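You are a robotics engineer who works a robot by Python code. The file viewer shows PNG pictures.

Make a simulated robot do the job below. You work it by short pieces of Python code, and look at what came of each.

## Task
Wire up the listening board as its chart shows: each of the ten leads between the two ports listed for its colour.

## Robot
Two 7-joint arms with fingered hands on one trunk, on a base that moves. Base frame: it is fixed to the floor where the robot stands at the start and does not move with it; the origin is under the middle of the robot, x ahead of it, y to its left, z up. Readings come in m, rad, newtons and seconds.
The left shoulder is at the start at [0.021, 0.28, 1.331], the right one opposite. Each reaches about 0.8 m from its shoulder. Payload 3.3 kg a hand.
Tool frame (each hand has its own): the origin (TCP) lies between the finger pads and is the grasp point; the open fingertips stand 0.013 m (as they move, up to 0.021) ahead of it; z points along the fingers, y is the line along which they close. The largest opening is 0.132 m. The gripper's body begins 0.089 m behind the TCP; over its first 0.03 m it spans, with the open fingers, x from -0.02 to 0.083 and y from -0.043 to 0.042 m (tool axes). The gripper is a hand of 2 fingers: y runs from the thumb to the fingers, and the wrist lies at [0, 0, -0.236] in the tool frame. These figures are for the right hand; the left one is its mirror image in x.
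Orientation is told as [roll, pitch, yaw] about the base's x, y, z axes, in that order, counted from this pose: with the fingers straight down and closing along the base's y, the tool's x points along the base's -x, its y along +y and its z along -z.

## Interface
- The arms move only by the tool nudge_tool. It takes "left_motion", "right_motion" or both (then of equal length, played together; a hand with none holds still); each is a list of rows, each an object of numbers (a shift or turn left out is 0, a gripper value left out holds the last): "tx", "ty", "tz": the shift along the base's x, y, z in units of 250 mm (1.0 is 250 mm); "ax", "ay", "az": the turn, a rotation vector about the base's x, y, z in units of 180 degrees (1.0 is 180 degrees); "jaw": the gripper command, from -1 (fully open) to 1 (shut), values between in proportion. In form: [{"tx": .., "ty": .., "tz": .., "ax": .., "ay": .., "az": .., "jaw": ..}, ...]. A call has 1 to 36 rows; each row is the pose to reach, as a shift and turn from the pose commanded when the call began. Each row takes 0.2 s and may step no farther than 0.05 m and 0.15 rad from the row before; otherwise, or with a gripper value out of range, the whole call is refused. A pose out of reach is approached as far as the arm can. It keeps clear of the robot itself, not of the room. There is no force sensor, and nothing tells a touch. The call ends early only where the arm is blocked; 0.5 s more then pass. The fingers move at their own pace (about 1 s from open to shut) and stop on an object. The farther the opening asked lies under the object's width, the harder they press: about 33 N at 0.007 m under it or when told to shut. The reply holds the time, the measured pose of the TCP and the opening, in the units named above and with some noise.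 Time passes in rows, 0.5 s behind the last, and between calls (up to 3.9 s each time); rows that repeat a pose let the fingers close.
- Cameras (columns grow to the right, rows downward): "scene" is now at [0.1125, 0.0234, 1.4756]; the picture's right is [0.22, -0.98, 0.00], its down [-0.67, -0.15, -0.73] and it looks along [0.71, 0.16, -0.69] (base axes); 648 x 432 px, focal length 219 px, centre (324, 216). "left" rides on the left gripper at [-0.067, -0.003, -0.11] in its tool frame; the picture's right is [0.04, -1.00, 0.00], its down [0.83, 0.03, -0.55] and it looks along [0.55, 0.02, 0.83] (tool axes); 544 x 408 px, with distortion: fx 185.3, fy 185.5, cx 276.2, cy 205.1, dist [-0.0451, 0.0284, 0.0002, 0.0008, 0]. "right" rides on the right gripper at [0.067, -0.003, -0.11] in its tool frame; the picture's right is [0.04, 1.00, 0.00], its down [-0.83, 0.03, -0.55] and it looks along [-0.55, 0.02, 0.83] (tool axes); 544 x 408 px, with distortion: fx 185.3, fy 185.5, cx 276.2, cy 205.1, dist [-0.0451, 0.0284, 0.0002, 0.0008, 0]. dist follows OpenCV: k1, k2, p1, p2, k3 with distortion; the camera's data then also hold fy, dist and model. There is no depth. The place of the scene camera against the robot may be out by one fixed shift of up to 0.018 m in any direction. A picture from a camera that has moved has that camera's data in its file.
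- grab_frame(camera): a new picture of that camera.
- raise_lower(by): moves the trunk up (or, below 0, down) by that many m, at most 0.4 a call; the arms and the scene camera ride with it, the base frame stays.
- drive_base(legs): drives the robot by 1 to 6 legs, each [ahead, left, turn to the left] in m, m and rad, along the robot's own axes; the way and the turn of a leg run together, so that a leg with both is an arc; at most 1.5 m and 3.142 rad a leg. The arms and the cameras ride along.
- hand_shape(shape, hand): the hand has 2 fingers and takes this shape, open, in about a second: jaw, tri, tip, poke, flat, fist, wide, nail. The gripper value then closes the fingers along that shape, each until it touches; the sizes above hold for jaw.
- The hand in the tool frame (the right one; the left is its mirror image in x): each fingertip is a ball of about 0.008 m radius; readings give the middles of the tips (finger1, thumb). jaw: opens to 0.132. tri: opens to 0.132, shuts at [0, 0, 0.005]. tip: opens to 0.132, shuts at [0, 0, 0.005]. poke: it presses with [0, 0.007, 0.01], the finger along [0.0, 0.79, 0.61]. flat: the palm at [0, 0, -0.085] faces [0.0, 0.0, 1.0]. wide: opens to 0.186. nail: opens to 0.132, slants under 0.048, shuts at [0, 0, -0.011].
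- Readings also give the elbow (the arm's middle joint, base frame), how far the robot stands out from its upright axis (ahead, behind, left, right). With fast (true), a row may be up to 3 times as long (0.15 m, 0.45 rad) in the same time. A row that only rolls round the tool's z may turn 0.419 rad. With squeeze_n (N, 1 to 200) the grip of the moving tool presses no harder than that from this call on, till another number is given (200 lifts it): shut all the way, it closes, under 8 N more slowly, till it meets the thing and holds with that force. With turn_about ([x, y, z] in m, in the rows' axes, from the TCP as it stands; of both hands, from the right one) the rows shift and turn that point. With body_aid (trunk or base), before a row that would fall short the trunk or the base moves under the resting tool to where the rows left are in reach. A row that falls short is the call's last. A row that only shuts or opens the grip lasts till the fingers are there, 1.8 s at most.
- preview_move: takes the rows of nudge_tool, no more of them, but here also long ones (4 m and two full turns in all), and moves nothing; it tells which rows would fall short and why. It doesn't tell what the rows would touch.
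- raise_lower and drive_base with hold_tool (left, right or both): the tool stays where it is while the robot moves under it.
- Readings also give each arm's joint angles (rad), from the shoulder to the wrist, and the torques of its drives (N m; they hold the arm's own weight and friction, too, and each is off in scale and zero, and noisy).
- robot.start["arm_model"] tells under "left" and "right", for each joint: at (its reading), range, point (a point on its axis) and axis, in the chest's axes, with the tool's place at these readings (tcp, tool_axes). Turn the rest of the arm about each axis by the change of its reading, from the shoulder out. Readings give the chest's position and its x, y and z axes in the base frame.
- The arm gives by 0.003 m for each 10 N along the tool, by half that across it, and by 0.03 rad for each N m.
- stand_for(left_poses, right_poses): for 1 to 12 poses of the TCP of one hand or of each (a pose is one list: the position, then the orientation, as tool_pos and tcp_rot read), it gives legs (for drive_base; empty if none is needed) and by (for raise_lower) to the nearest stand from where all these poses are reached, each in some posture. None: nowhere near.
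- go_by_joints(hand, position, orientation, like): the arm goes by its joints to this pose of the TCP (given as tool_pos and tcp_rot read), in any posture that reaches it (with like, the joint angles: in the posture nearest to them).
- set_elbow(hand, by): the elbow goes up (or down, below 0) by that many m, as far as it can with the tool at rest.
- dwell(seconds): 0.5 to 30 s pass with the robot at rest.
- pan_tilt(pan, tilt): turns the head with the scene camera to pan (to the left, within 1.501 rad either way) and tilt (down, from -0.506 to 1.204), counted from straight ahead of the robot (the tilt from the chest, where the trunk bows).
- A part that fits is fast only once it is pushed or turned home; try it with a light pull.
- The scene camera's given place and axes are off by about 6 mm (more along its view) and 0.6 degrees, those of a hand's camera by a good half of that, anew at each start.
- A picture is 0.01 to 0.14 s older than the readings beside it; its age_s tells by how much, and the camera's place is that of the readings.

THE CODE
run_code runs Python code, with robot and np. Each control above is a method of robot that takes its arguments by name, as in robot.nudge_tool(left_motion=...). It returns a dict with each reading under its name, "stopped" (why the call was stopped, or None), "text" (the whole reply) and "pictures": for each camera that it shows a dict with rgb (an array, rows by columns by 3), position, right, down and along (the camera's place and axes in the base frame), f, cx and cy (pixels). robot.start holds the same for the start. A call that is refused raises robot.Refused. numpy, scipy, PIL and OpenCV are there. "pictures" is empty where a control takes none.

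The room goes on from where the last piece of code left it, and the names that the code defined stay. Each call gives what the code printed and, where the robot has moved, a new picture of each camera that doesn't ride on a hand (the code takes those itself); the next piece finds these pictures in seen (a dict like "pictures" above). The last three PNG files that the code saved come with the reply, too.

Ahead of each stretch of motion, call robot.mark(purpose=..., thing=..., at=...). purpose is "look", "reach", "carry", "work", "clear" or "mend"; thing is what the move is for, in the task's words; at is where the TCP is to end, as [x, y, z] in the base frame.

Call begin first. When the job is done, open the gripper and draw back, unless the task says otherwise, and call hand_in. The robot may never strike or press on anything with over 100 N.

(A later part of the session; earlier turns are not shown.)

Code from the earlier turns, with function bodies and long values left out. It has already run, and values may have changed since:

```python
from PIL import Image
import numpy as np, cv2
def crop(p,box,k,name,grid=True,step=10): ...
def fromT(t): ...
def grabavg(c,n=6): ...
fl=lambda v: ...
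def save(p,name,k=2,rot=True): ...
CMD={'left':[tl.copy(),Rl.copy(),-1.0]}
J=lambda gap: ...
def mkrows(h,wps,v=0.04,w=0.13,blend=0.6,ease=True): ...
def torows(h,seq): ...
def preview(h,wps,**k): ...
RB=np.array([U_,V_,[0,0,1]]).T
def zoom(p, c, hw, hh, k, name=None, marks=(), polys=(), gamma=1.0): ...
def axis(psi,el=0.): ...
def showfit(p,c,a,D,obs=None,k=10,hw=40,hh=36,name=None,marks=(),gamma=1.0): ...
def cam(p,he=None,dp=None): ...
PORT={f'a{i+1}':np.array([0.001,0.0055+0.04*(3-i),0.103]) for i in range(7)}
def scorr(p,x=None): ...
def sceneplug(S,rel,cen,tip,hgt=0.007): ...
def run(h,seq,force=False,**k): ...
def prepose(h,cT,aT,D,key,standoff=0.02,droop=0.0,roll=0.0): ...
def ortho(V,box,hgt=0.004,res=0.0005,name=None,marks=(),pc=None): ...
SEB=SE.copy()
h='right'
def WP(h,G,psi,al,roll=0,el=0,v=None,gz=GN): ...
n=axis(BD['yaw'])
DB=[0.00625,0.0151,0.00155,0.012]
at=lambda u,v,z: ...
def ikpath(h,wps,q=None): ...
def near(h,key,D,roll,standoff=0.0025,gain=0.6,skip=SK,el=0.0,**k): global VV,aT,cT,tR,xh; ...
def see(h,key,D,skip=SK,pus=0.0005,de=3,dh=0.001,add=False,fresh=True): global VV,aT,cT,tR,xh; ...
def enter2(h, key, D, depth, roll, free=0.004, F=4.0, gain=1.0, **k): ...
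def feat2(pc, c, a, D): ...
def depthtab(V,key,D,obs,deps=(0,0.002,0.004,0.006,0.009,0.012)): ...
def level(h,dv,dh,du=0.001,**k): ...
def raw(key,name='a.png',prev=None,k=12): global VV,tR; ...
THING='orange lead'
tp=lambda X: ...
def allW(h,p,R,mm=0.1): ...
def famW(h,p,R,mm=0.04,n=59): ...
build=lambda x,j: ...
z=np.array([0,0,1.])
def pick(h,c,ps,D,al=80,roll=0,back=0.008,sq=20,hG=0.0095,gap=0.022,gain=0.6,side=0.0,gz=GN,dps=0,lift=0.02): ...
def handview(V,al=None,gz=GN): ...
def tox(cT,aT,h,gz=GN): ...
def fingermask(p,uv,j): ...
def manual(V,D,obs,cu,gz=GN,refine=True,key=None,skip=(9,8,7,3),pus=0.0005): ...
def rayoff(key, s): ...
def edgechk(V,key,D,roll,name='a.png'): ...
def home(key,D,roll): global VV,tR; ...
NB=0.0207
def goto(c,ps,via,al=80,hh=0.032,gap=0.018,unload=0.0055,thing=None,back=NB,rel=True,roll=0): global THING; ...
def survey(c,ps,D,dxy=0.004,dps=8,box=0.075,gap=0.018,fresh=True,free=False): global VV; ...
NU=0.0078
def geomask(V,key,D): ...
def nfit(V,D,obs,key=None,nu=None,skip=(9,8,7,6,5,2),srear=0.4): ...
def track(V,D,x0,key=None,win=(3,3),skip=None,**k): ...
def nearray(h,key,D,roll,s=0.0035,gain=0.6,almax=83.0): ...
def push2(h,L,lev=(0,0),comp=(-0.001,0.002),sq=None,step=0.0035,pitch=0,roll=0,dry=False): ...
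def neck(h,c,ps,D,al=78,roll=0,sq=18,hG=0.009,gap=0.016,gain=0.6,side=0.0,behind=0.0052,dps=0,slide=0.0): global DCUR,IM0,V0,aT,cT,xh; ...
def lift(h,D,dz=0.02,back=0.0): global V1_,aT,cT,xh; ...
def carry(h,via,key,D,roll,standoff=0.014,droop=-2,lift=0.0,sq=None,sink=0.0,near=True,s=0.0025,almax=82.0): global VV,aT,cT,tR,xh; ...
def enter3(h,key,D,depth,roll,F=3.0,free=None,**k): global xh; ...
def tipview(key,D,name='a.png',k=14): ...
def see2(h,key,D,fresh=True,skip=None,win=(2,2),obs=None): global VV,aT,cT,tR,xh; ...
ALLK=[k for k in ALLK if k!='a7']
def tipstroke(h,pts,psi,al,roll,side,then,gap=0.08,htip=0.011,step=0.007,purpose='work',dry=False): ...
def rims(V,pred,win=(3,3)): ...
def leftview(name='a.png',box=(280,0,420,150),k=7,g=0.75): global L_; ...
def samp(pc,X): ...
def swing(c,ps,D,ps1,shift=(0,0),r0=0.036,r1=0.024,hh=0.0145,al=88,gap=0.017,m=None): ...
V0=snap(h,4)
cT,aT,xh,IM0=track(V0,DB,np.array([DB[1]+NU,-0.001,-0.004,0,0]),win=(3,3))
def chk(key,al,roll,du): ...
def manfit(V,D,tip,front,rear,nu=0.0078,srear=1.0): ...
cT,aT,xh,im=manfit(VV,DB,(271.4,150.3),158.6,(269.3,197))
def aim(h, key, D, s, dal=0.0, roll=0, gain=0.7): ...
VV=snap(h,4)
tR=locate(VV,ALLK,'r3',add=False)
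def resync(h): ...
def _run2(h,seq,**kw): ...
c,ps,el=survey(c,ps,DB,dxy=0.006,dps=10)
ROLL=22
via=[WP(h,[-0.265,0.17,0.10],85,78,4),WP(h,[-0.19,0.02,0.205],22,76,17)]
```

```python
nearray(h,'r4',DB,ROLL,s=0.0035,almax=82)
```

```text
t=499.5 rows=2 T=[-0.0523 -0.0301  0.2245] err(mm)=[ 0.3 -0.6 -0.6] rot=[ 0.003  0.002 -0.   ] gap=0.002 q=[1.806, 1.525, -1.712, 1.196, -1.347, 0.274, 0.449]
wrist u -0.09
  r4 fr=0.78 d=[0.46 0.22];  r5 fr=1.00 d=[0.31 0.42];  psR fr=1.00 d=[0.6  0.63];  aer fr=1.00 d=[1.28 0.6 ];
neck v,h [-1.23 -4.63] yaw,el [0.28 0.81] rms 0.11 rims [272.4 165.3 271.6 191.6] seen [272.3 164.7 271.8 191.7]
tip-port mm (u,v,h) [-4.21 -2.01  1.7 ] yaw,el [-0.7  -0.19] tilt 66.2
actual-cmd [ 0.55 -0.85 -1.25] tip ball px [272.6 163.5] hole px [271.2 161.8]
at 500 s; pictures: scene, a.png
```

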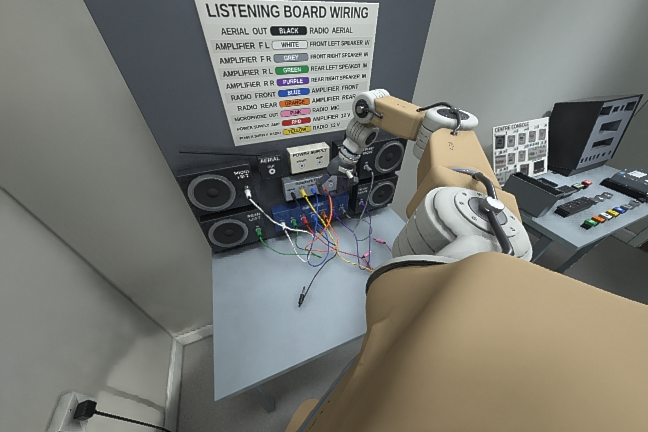

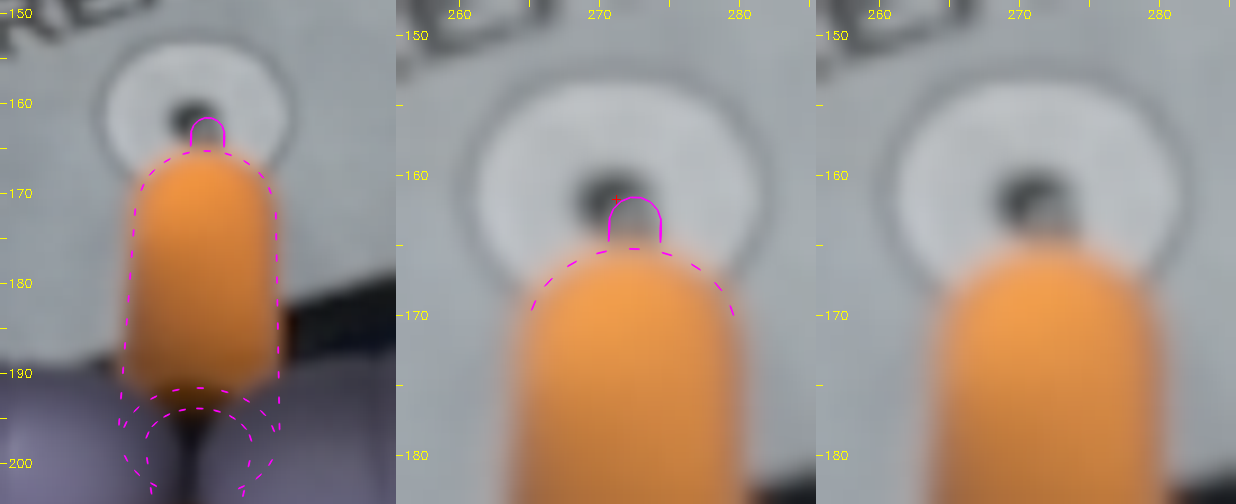

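```python
t,R=tR;ball=t+R@(cT+aT*(DB[1]+DB[3]-DB[2]));P=fromT(PORT['r4']);p0,R0g,_=CMD[h];w=cam(VV)['position']-P;w=w/(-(w@n))
pg=p0+P+w*(0.0022+DB[2])-ball;robot.mark(purpose='carry',thing=THING,at=fl(pg));r=run(h,[(pg,R0g,1.0)]);see2(h,'r4',DB)
```

```text
t=500.0 rows=1 T=[-0.0511 -0.0291  0.2253] err(mm)=[-0.5 -0.6 -0.5] rot=[ 0.006  0.002 -0.002] gap=0.002 q=[1.808, 1.518, -1.709, 1.183, -1.351, 0.276, 0.445]
  r4 fr=0.70 d=[ 0.72 -0.85];  r5 fr=1.00 d=[ 0.47 -0.66];  psR fr=0.90 d=[ 0.98 -0.23];  aer fr=0.97 d=[ 1.86 -0.3 ];
neck v,h [-1.21 -4.67] yaw,el [0.25 0.82] rms 0.08 rims [272.4 165.3 271.6 191.7] seen [272.4 164.6 271.6 191.7]
tip-port mm (u,v,h) [-2.66 -1.23  3.24] yaw,el [-0.79 -0.16] tilt 66.1
actual-cmd [ 0.08 -1.02 -0.41] tip ball px [272.6 163.5] hole px [272.7 164. ]
at 500 s; pictures: scene, a.png
```

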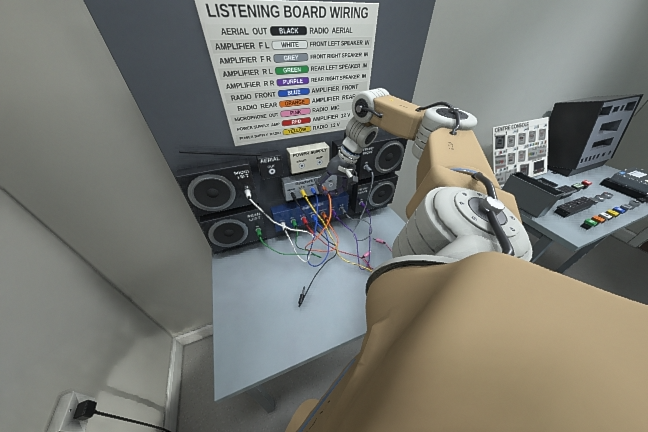

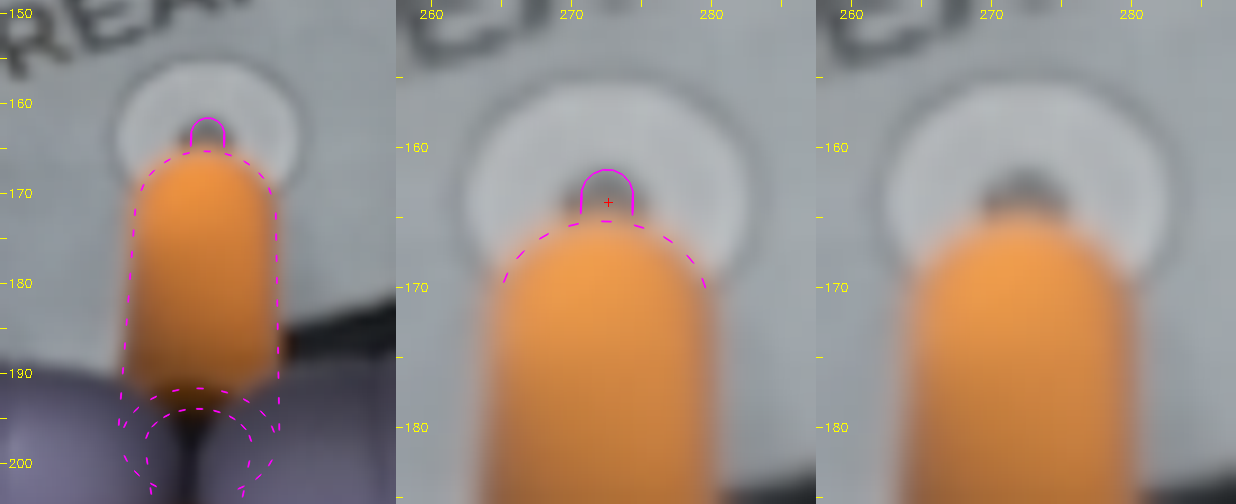

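```python
r=enter3(h,'r4',DB,0.006,ROLL);see2(h,'r4',DB,win=(3,3))
```

```text
t=501.5 rows=5 T=[-0.0427 -0.0287  0.2222] err(mm)=[-0.8 -0.5 -0.8] rot=[ 0.004  0.003 -0.003] gap=0.0019 q=[1.791, 1.477, -1.721, 1.105, -1.335, 0.3, 0.414]
[9.1, -3.64, 5.45, 0.48, 1.0, -0.05, -0.05]
  r4 fr=0.65 d=[ 1.34 -0.46];  r5 fr=1.00 d=[ 0.99 -0.21];  psR fr=1.00 d=[1.8  0.25];  aer fr=0.75 d=[2.9  0.24];
neck v,h [-0.74 -4.82] yaw,el [ 1.11 -0.12] rms 0.07 rims [271.2 165.9 270.9 191.7] seen [271.8 165.2 271.6 191.7]
tip-port mm (u,v,h) [ 6.01  0.41 -0.49] yaw,el [ 0.31 -0.76] tilt 66.2
actual-cmd [ 0.1  -1.07 -0.96] tip ball px [271.3 164.3] hole px [271.4 166.9]
at 501 s; pictures: scene, a.png
```

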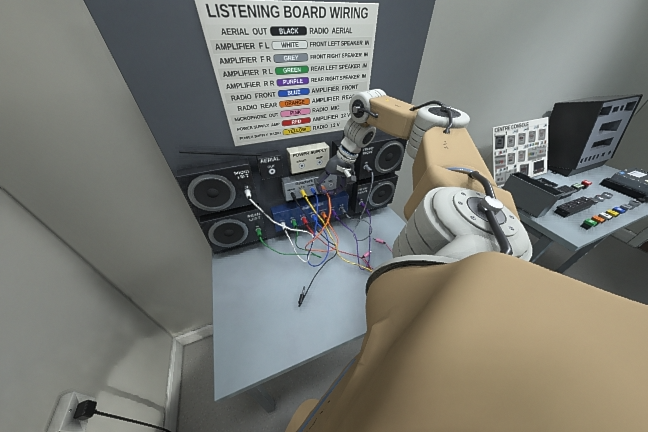

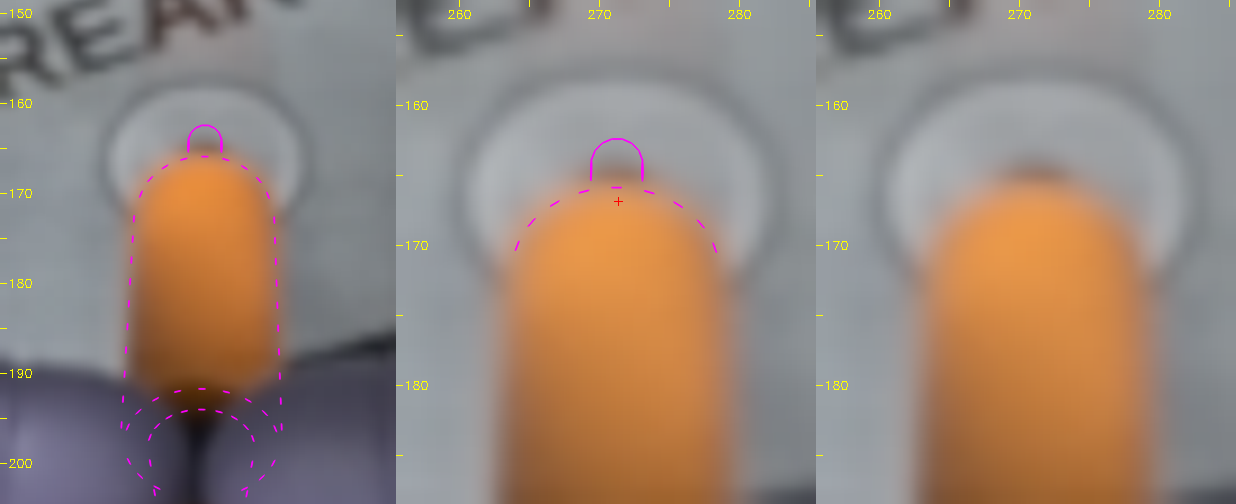

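```python
r=push2(h,0.0125,lev=(0,0),comp=(-0.0005,0.0018),sq=24,pitch=7,roll=ROLL)
if r is not None: home('r4',DB,ROLL)
```

```text
t=502.7 rows=4 T=[-0.0349 -0.0282  0.2217] err(mm)=[-6.2  0.2 -3.2] rot=[0.001 0.011 0.002] gap=0.0 q=[1.768, 1.58, -1.707, 1.311, -1.197, 0.202, 0.532]
[13.23, -4.7, 9.76, -1.25, 3.4, -1.48, -0.14]
  r4 fr=0.60 d=[ 0.85 -0.06];  r5 fr=1.00 d=[0.72 0.17];  psR fr=1.00 d=[0.77 0.28];  aer fr=0.78 d=[1.19 0.38];
actual-cmd [-6.32 -0.76 -3.06]
home pred [271.13 169.32 270.8  191.86] seen [169.1 192.1] gap mm by front, rear rim [-0.3  0.2]
at 503 s; pictures: scene, a.png
```

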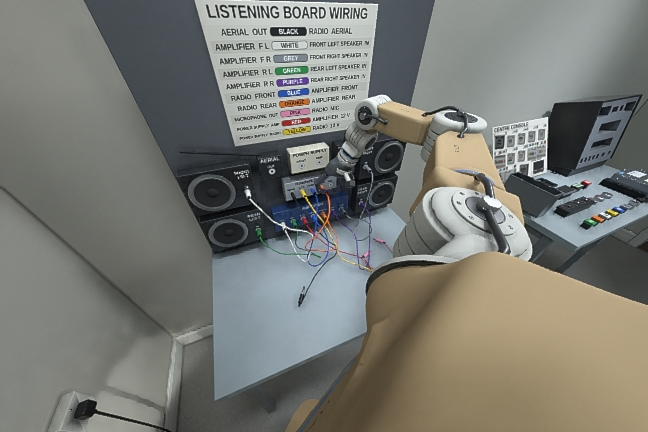

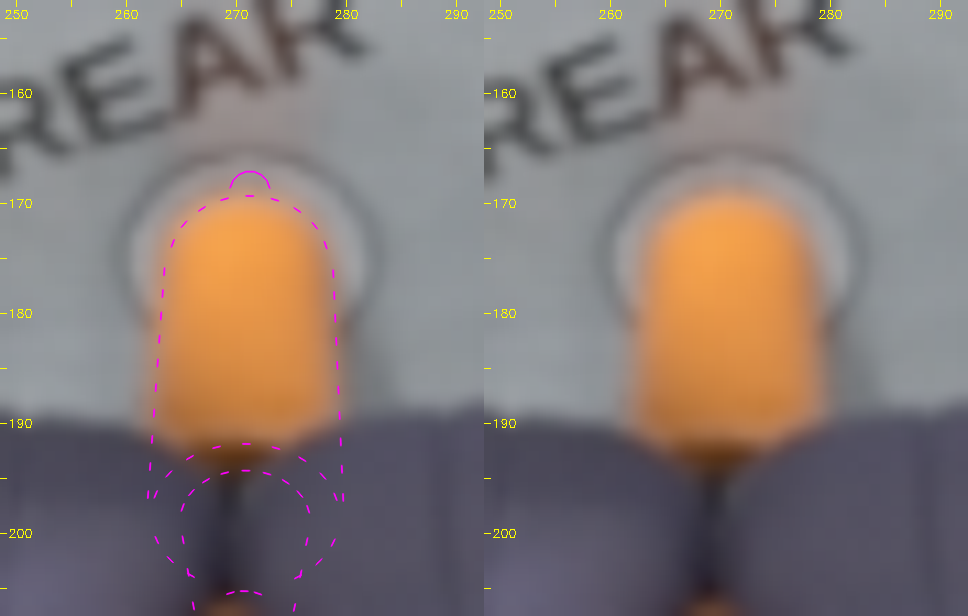

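```python
p0,R0g,_=CMD[h];robot.mark(purpose='work',thing=THING,at=fl(p0+0.0025*n))
r=run(h,[(p0+0.001*n+0.001*z,R0g,1.0),(p0+0.0027*n+0.002*z,R0g,1.0)]);print(r[h+'_joint torques']);home('r4',DB,ROLL)
```

```text
t=503.4 rows=2 T=[-0.0343 -0.0275  0.2231] err(mm)=[-8.4  1.  -3.8] rot=[-0.001  0.013  0.003] gap=0.0 q=[1.768, 1.571, -1.705, 1.295, -1.206, 0.206, 0.527]
[16.75, -5.32, 12.33, -2.08, 4.96, -2.34, -0.13]
  r4 fr=0.60 d=[ 1.41 -0.2 ];  r5 fr=1.00 d=[1.25 0.12];  psR fr=1.00 d=[1.49 0.15];  aer fr=0.75 d=[2.08 0.17];
actual-cmd [-8.62 -1.06 -4.34]
home pred [271.11 170.31 270.8  193.13] seen [169.6 192.2] gap mm by front, rear rim [-1.1 -1. ]
at 503 s; pictures: scene, a.png
```

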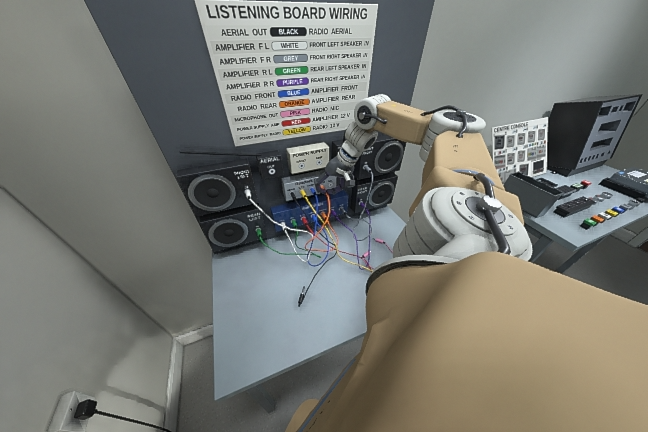

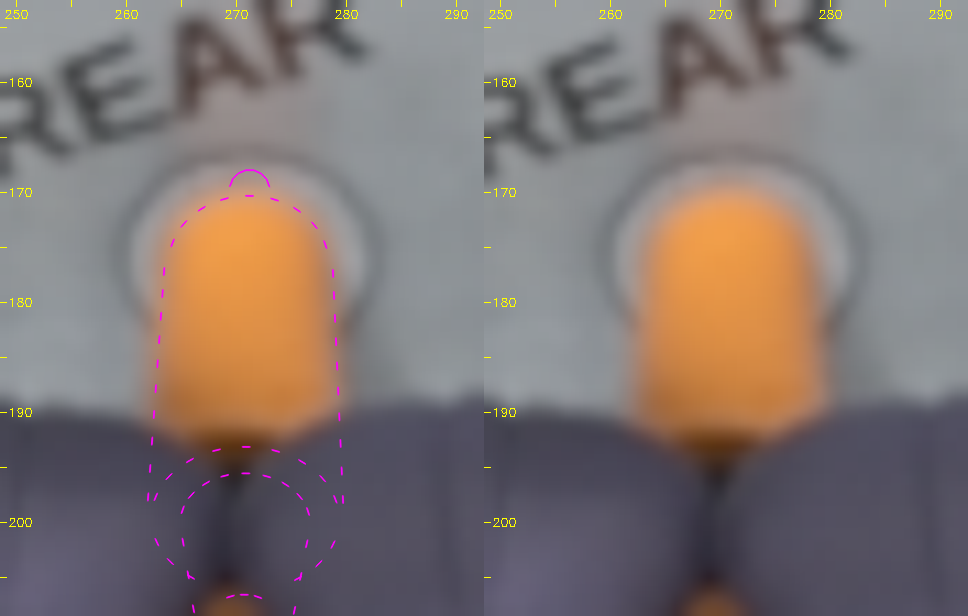

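```python
ALLK.remove('r4')
S=scorr(grabavg('scene',12),SEB);crop(S,(320,190,410,285),10,'a.png')
ortho(None,(-0.30,0.0,-0.32,0.02),hgt=0.005,res=0.0004,name='b.png',pc=S)
save(VV,'c.png',2)
```

```text
at 503 s; pictures: a.png, b.png, c.png
```

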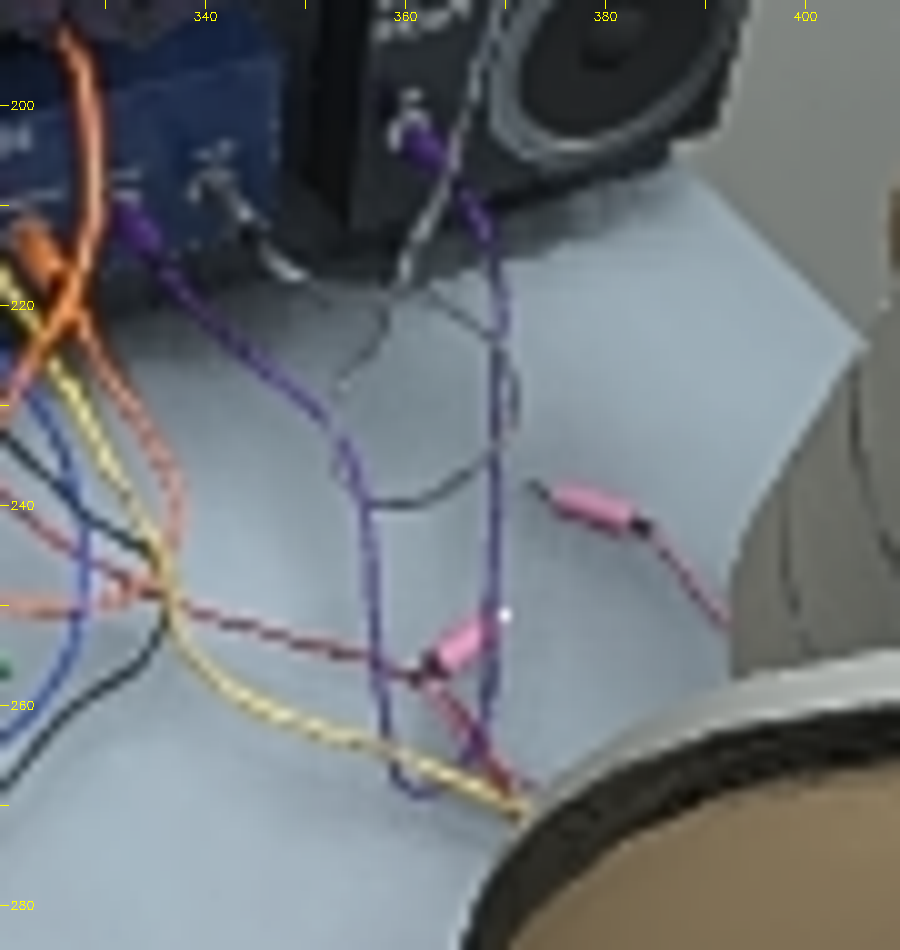

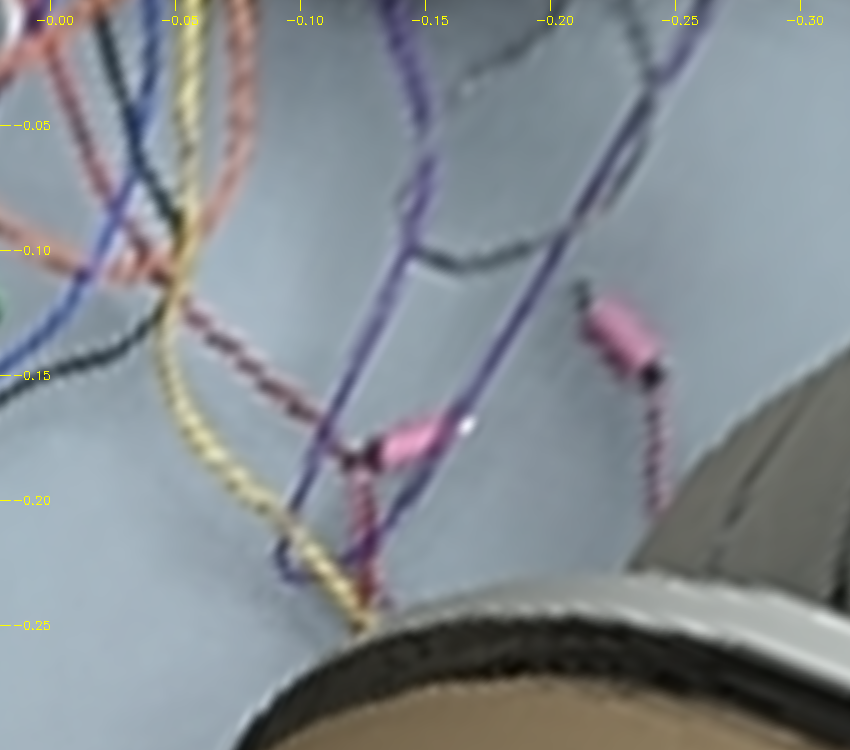

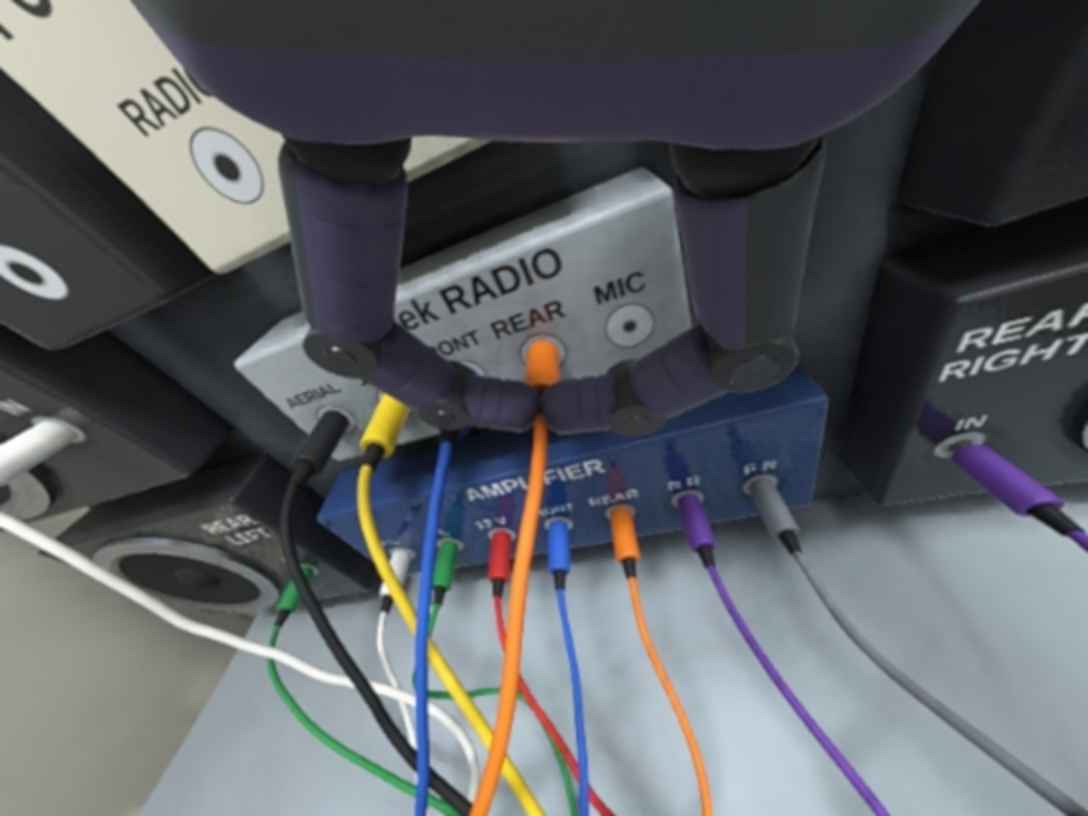

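```python
c,ps=sceneplug(S,(383.7,242),(378.9,240.2),(372.8,238))
DP=[.00625,.0151,.00175,.014]
def relseq(wps,unload=0.0055,gap=0.018):
    p,R,_=CMD[h];p=p-unload*n;seq=[(p,R,CMD[h][2]),(p,R,J(gap))];keep=CMD[h];CMD[h]=[p,R,J(gap)];u_=-R[:,2]
    seq+=mkrows(h,[(p+0.022*u_,R,None,0.012),(p+0.035*u_-0.03*n,R,None,0.03)]+list(wps));CMD[h]=keep;return seq
def pvseq(seq):
    s=seq if len(seq)<=36 else [seq[int(i)] for i in np.linspace(0,len(seq)-1,36)]
    t=robot.preview_move(**{h+'_motion':torows(h,s)})['text'];print(len(seq),t.split('\n')[0][:300]);return 'every row' in t
a=RB.T@axis(np.radians(ps));G=c-NB*a;G[2]=0.032;w=WP(h,G,ps,80)
via=[WP(h,[-0.16,-0.06,0.225],5,73,20),WP(h,[-0.22,-0.22,0.125],30,78,4)]
ikpath(h,via+[w]);pvseq(relseq(via+[w],0.0085))
```

```text
scene plug [-0.1355 -0.2274  0.007 ] 40.1 len 0.0454
[-0.157 -0.056  0.215] [ 1.51  1.99 -1.53  1.93 -1.09  0.14  0.65] margin 0.38 elbow [-0.42 -0.25  0.5 ]
[-0.218 -0.218  0.114] [ 1.3   2.07 -1.87  1.62 -0.82  0.23 -0.22] margin 0.5 elbow [-0.44 -0.26  0.52]
[-0.15  -0.239  0.021] [ 0.83  1.57 -1.98  1.09 -0.25  0.47 -0.11] margin 0.58 elbow [-0.33 -0.2   0.47]
18 every row is in reach
at 503 s; pictures: scene
```

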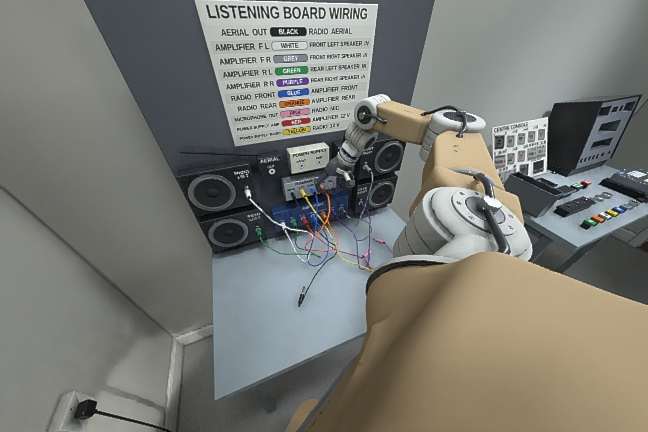

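```python
r=goto(c,ps,via,al=80,thing='pink lead',unload=0.008)
c,ps,el=survey(c,ps,DP,dxy=0.006,dps=10,free=True)
```

```text
[-0.157 -0.056  0.215] [ 1.51  1.99 -1.53  1.93 -1.09  0.14  0.65] margin 0.38 elbow [-0.42 -0.25  0.5 ]
[-0.218 -0.218  0.114] [ 1.3   2.07 -1.87  1.62 -0.82  0.23 -0.22] margin 0.5 elbow [-0.44 -0.26  0.52]
[-0.151 -0.239  0.021] [ 0.7   1.58 -1.86  1.09 -0.25  0.47 -0.11] margin 0.71 elbow [-0.33 -0.2   0.47]
every row is in reach
t=508.2 rows=19 T=[-0.1487 -0.2398  0.0192] err(mm)=[ 1.9 -1.1 -2. ] rot=[0.003 0.004 0.003] gap=0.0179 q=[1.482, 1.607, -2.58, 1.091, -0.318, 0.473, -0.178]
plug [-0.1359 -0.2255  0.0068] psi,el [39.1  0.1] [ 6.42 14.55  1.37 12.61] rms 0.06 score 24.8
at 508 s; pictures: scene, a.png, b.png
```

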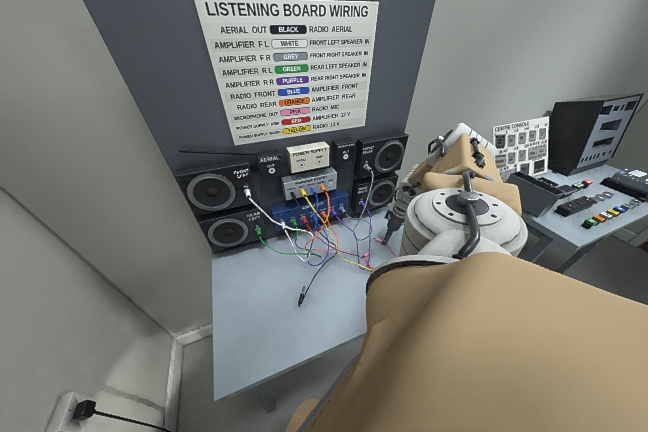

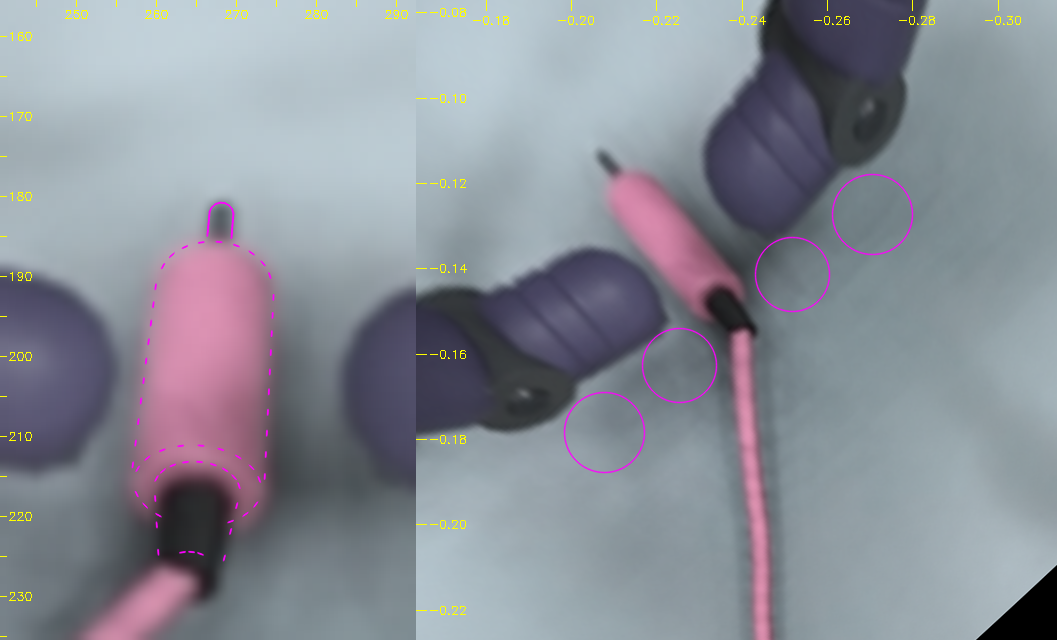

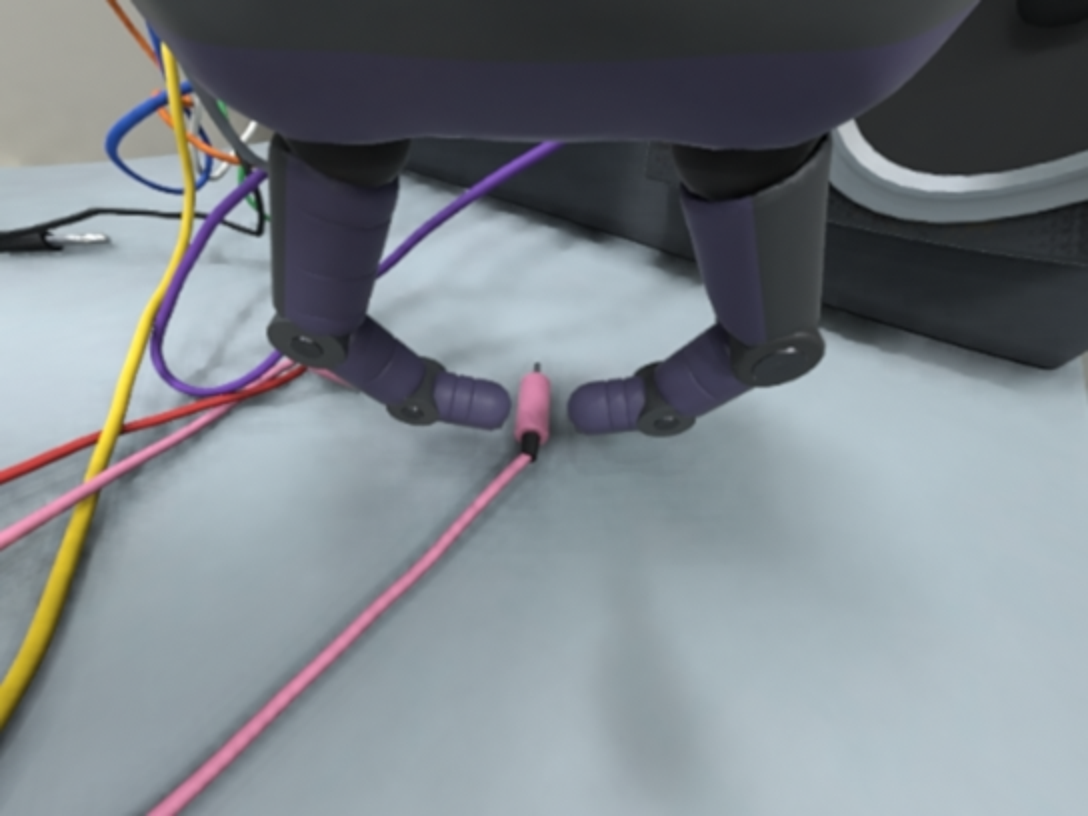

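```python
pc=cam(VV);a=RB.T@axis(np.radians(ps));ims=[]
for L,dc in[(0.0151,-0.0006),(0.0155,-0.001),(0.0159,-0.0014)]:
    D=[.00625,L,.0013,.0125];ims.append(showfit(pc,fromT(c+dc*a),axis(np.radians(ps),0.003),D,k=11,hw=14,hh=32,gamma=1.0))
Image.fromarray(np.hstack(ims+[zoom(VV,(266,202),14,32,11,gamma=1.3)])).save('a.png')
```

```text
at 508 s; pictures: a.png
```

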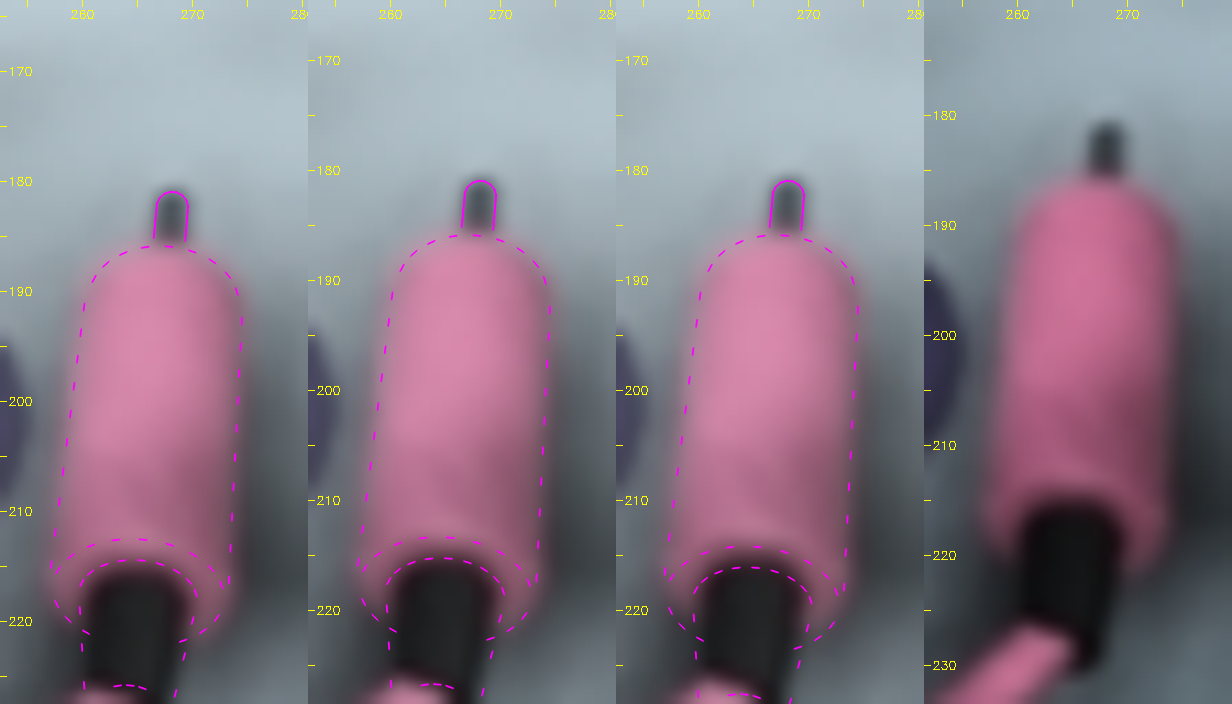

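```python
DP=[.00625,.0154,.0013,.0125];c=c-0.0009*a
r=neck(h,c,ps,DP,al=78,hG=0.0093,behind=0.0055,dps=-3)
cT,aT,xh,IM0=track(V0,DP,np.array([DP[1]+NU,-0.001,-0.0045,0.01,-0.03]),win=(3,3))
Image.fromarray(np.hstack([IM0[:576],zoom(V0,(271,195),30,32,9,gamma=1.0)])).save('a.png')
ROLL=22
via=[WP(h,[-0.205,-0.235,0.10],28,76,4),WP(h,[-0.17,-0.11,0.215],8,74,18)]
pw,Rw=prepose(h,cT,aT,DP,'r5',0.014,droop=0,roll=np.radians(ROLL));p,R,_=CMD[h]
wps=[(p+0.016*z,R,None,0.012)]+via+[(pw,Rw,None,0.015),(pw+0.03*n,Rw,None)];ikpath(h,wps);pvseq(mkrows(h,wps))
```

```text
t=510.2 rows=6 T=[-0.1546 -0.2357 -0.0009] err(mm)=[-2.   0.4  0.6] rot=[0.002 0.003 0.001] gap=0.0034 q=[1.213, 1.525, -2.58, 1.093, 0.021, 0.442, 0.117]
[2.0, 7.65, 0.81, -1.72, 0.33, 0.05, -0.08]
neck v,h [-0.8  -3.91] yaw,el [ 1.5  -0.97] rms 0.17 rims [271.  164.9 271.  190.6] seen [271.3 163.9 272.4 191.2]
neck v,h [-0.8  -3.88] yaw,el [ 1.52 -0.95] rms 0.16 rims [271.  164.9 271.  190.6] seen [272.1 164.  271.5 191. ]
[-0.153 -0.236  0.015] [ 1.    1.61 -2.18  1.16 -0.17  0.41 -0.02] margin 0.38 elbow [-0.33 -0.2   0.47]
[-0.203 -0.233  0.089] [ 0.91  1.96 -1.9   1.55 -0.36  0.34 -0.03] margin 0.6 elbow [-0.4  -0.24  0.53]
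[-0.167 -0.106  0.205] [ 0.95  2.1  -1.38  1.88 -0.71  0.33  0.56] margin 0.46 elbow [-0.43 -0.25  0.57]
[-0.062 -0.065  0.221] [ 0.31  1.75 -0.52  1.33 -1.03  0.47  0.59] margin 0.44 elbow [-0.33 -0.19  0.53]
[-0.032 -0.065  0.221] [-0.3   1.85 -0.18  1.19 -0.77  0.66  0.7 ] margin 0.7 elbow [-0.3  -0.16  0.55]
19 every row is in reach
at 510 s; pictures: scene, a.png
```

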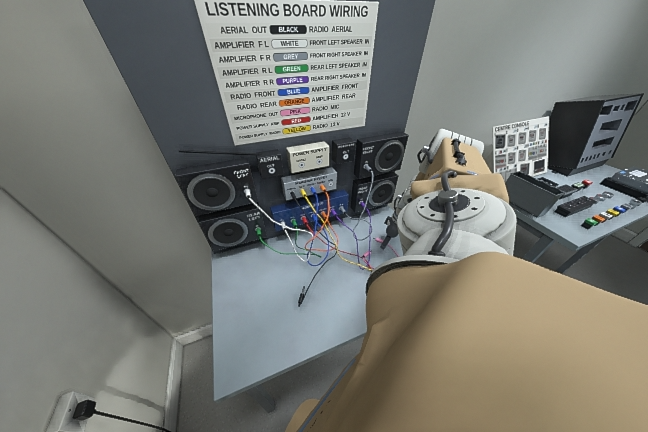

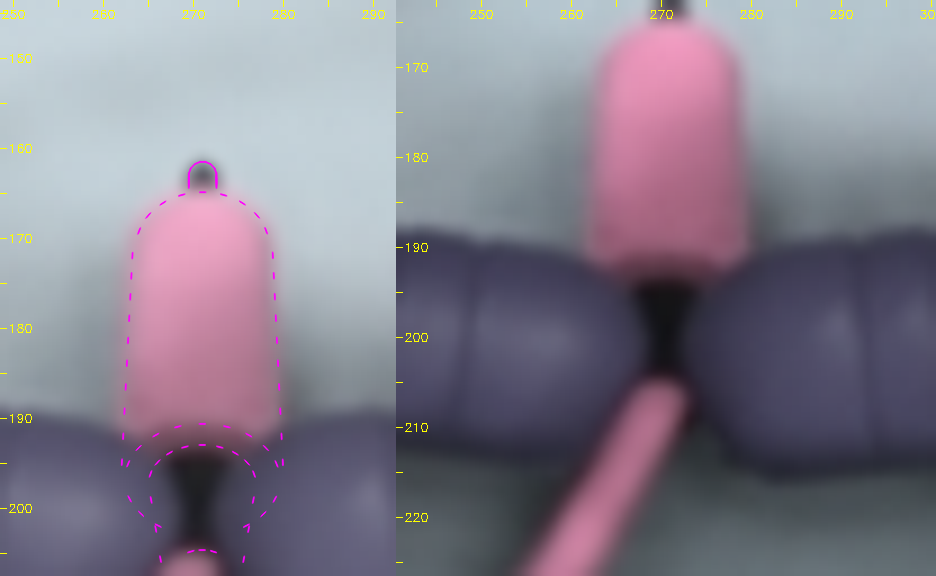

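```python
carry(h,via,'r5',DP,ROLL,lift=0.016,near=False,droop=0)
```

```text
t=514.4 rows=18 T=[-0.0624 -0.0681  0.228 ] err(mm)=[-0.1 -0.6  0.6] rot=[ 0.002 -0.005 -0.   ] gap=0.0 q=[1.011, 1.651, -0.955, 1.248, -1.306, 0.325, 0.422]
  r5 fr=0.80 d=[0.21 0.49];  psR fr=1.00 d=[0.3  0.24];  aer fr=1.00 d=[0.61 0.15];
neck v,h [-0.75 -4.93] yaw,el [0.65 2.05] rms 0.19 rims [271.5 164.5 270.9 192. ] seen [271.  164.1 271.  192.1]
tip-port mm (u,v,h) [-14.69  -5.02   7.45] yaw,el [-1.99  2.65] tilt 65.5
actual-cmd [-0.67 -1.14 -0.09]
at 515 s; pictures: scene, c.png, b.png
```

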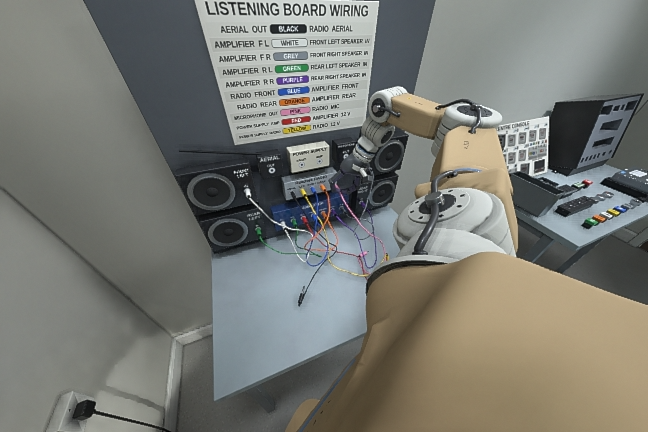

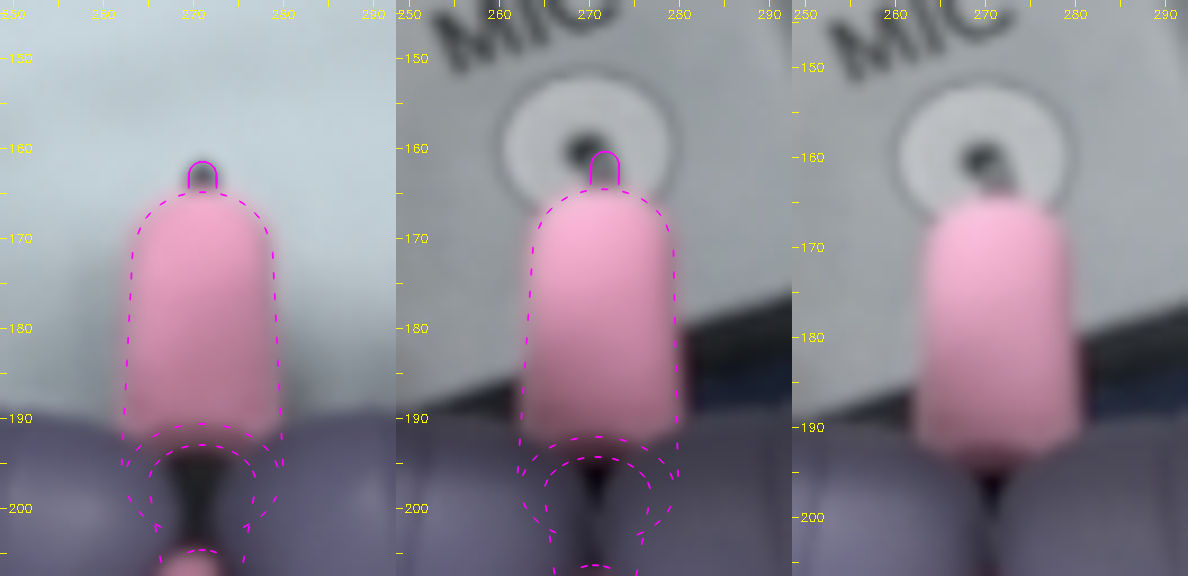

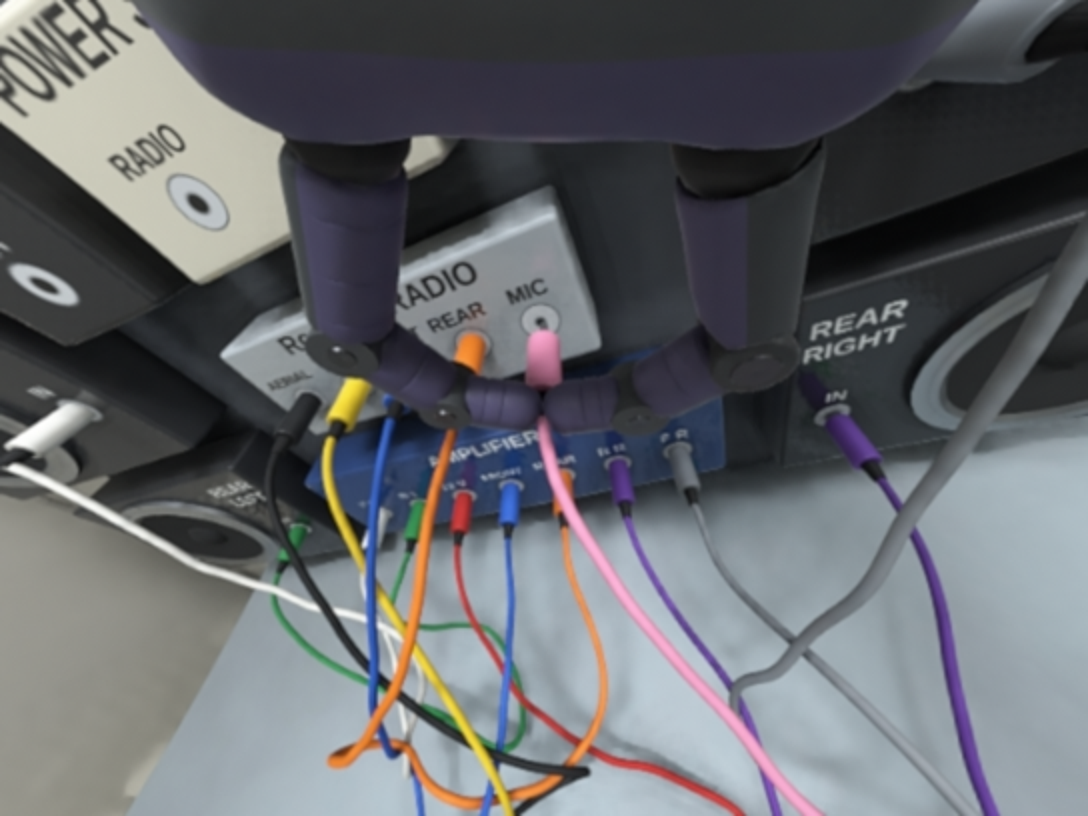

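```python
see2(h,'r5',DP,win=(3,3))
nearray(h,'r5',DP,ROLL,s=0.003,almax=82,gain=0.8)
```

```text
r5 fr=0.80 d=[0.38 0.46];  psR fr=1.00 d=[0.43 0.34];  aer fr=1.00 d=[0.91 0.31];
neck v,h [-0.81 -5.1 ] yaw,el [0.8  2.54] rms 0.2 rims [271.5 164.5 271.  192.3] seen [271.5 164.1 270.9 192.4]
tip-port mm (u,v,h) [-14.63  -5.34   7.64] yaw,el [-2.05  3.19] tilt 65.5
actual-cmd [-0.58 -1.42 -0.14] tip ball px [271.7 161.8] hole px [269.4 160.4]
t=516.7 rows=2 T=[-0.0511 -0.0662  0.2235] err(mm)=[ 0.1 -0.9 -1.4] rot=[-0.     0.    -0.002] gap=0.0 q=[-0.267, 1.745, 0.033, 1.136, -1.119, 0.562, 0.468]
wrist u -0.082
  r5 fr=0.80 d=[-0.07  0.05];  psR fr=1.00 d=[0.26 0.18];
neck v,h [-0.88 -6.37] yaw,el [1.55 6.41] rms 0.19 rims [271.1 164.1 271.  194.1] seen [271.5 163.5 271.  194.2]
tip-port mm (u,v,h) [-3.18 -1.27  2.65] yaw,el [-1.02  4.15] tilt 67.0
actual-cmd [-0.5  -1.01 -1.9 ] tip ball px [271.2 160.3] hole px [271.  159.9]
at 517 s; pictures: scene, a.png
```

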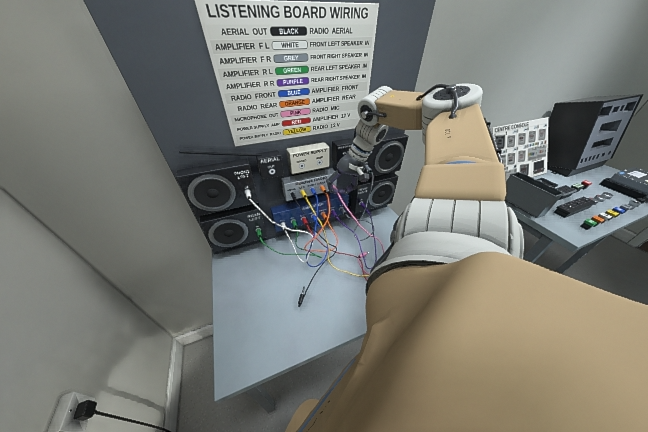

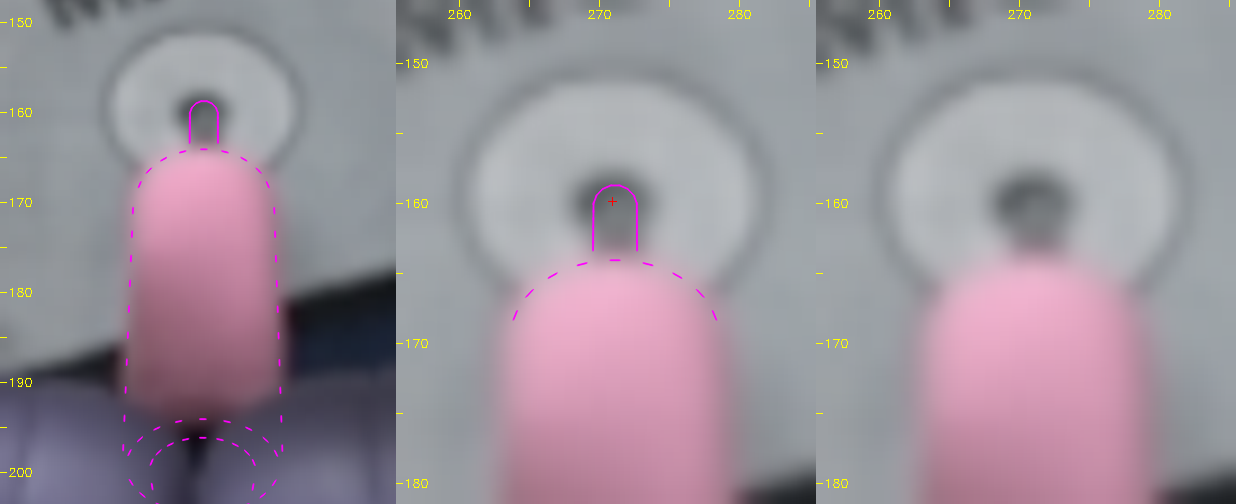

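```python
see2(h,'r5',DP,win=(3,3))
assert np.degrees(xh[4])<20
r=enter3(h,'r5',DP,0.0055,ROLL);see2(h,'r5',DP,win=(3,3))
```

```text
r5 fr=0.82 d=[-0.07  0.04];  psR fr=1.00 d=[0.28 0.12];
neck v,h [-1.12 -6.72] yaw,el [2.15 7.23] rms 0.2 rims [271.  164.1 271.4 194.6] seen [271.1 163.5 271.  194.7]
tip-port mm (u,v,h) [-3.28 -1.19  3.01] yaw,el [-0.77  5.14] tilt 67.0
actual-cmd [-0.53 -1.01 -1.87] tip ball px [270.9 160.1] hole px [271.  159.9]
t=518.4 rows=6 T=[-0.0435 -0.0644  0.2258] err(mm)=[-0.9  0.6 -1.1] rot=[-0.     0.003 -0.006] gap=0.0 q=[-0.417, 1.805, 0.07, 1.098, -1.019, 0.651, 0.518]
[10.27, 19.77, 5.24, -1.29, 0.94, -0.04, -0.14]
  r5 fr=0.82 d=[0.5  0.18];  psR fr=0.72 d=[0.29 0.97];
neck v,h [-0.81 -7.36] yaw,el [0.93 5.41] rms 0.2 rims [271.4 165.6 270.9 195. ] seen [271.8 165.6 271.4 194.5]
tip-port mm (u,v,h) [ 5.63 -0.18  2.72] yaw,el [-1.38  2.83] tilt 67.2
actual-cmd [-0.3  -0.4  -1.85] tip ball px [271.6 162. ] hole px [272.4 167.6]
at 518 s; pictures: scene, a.png
```

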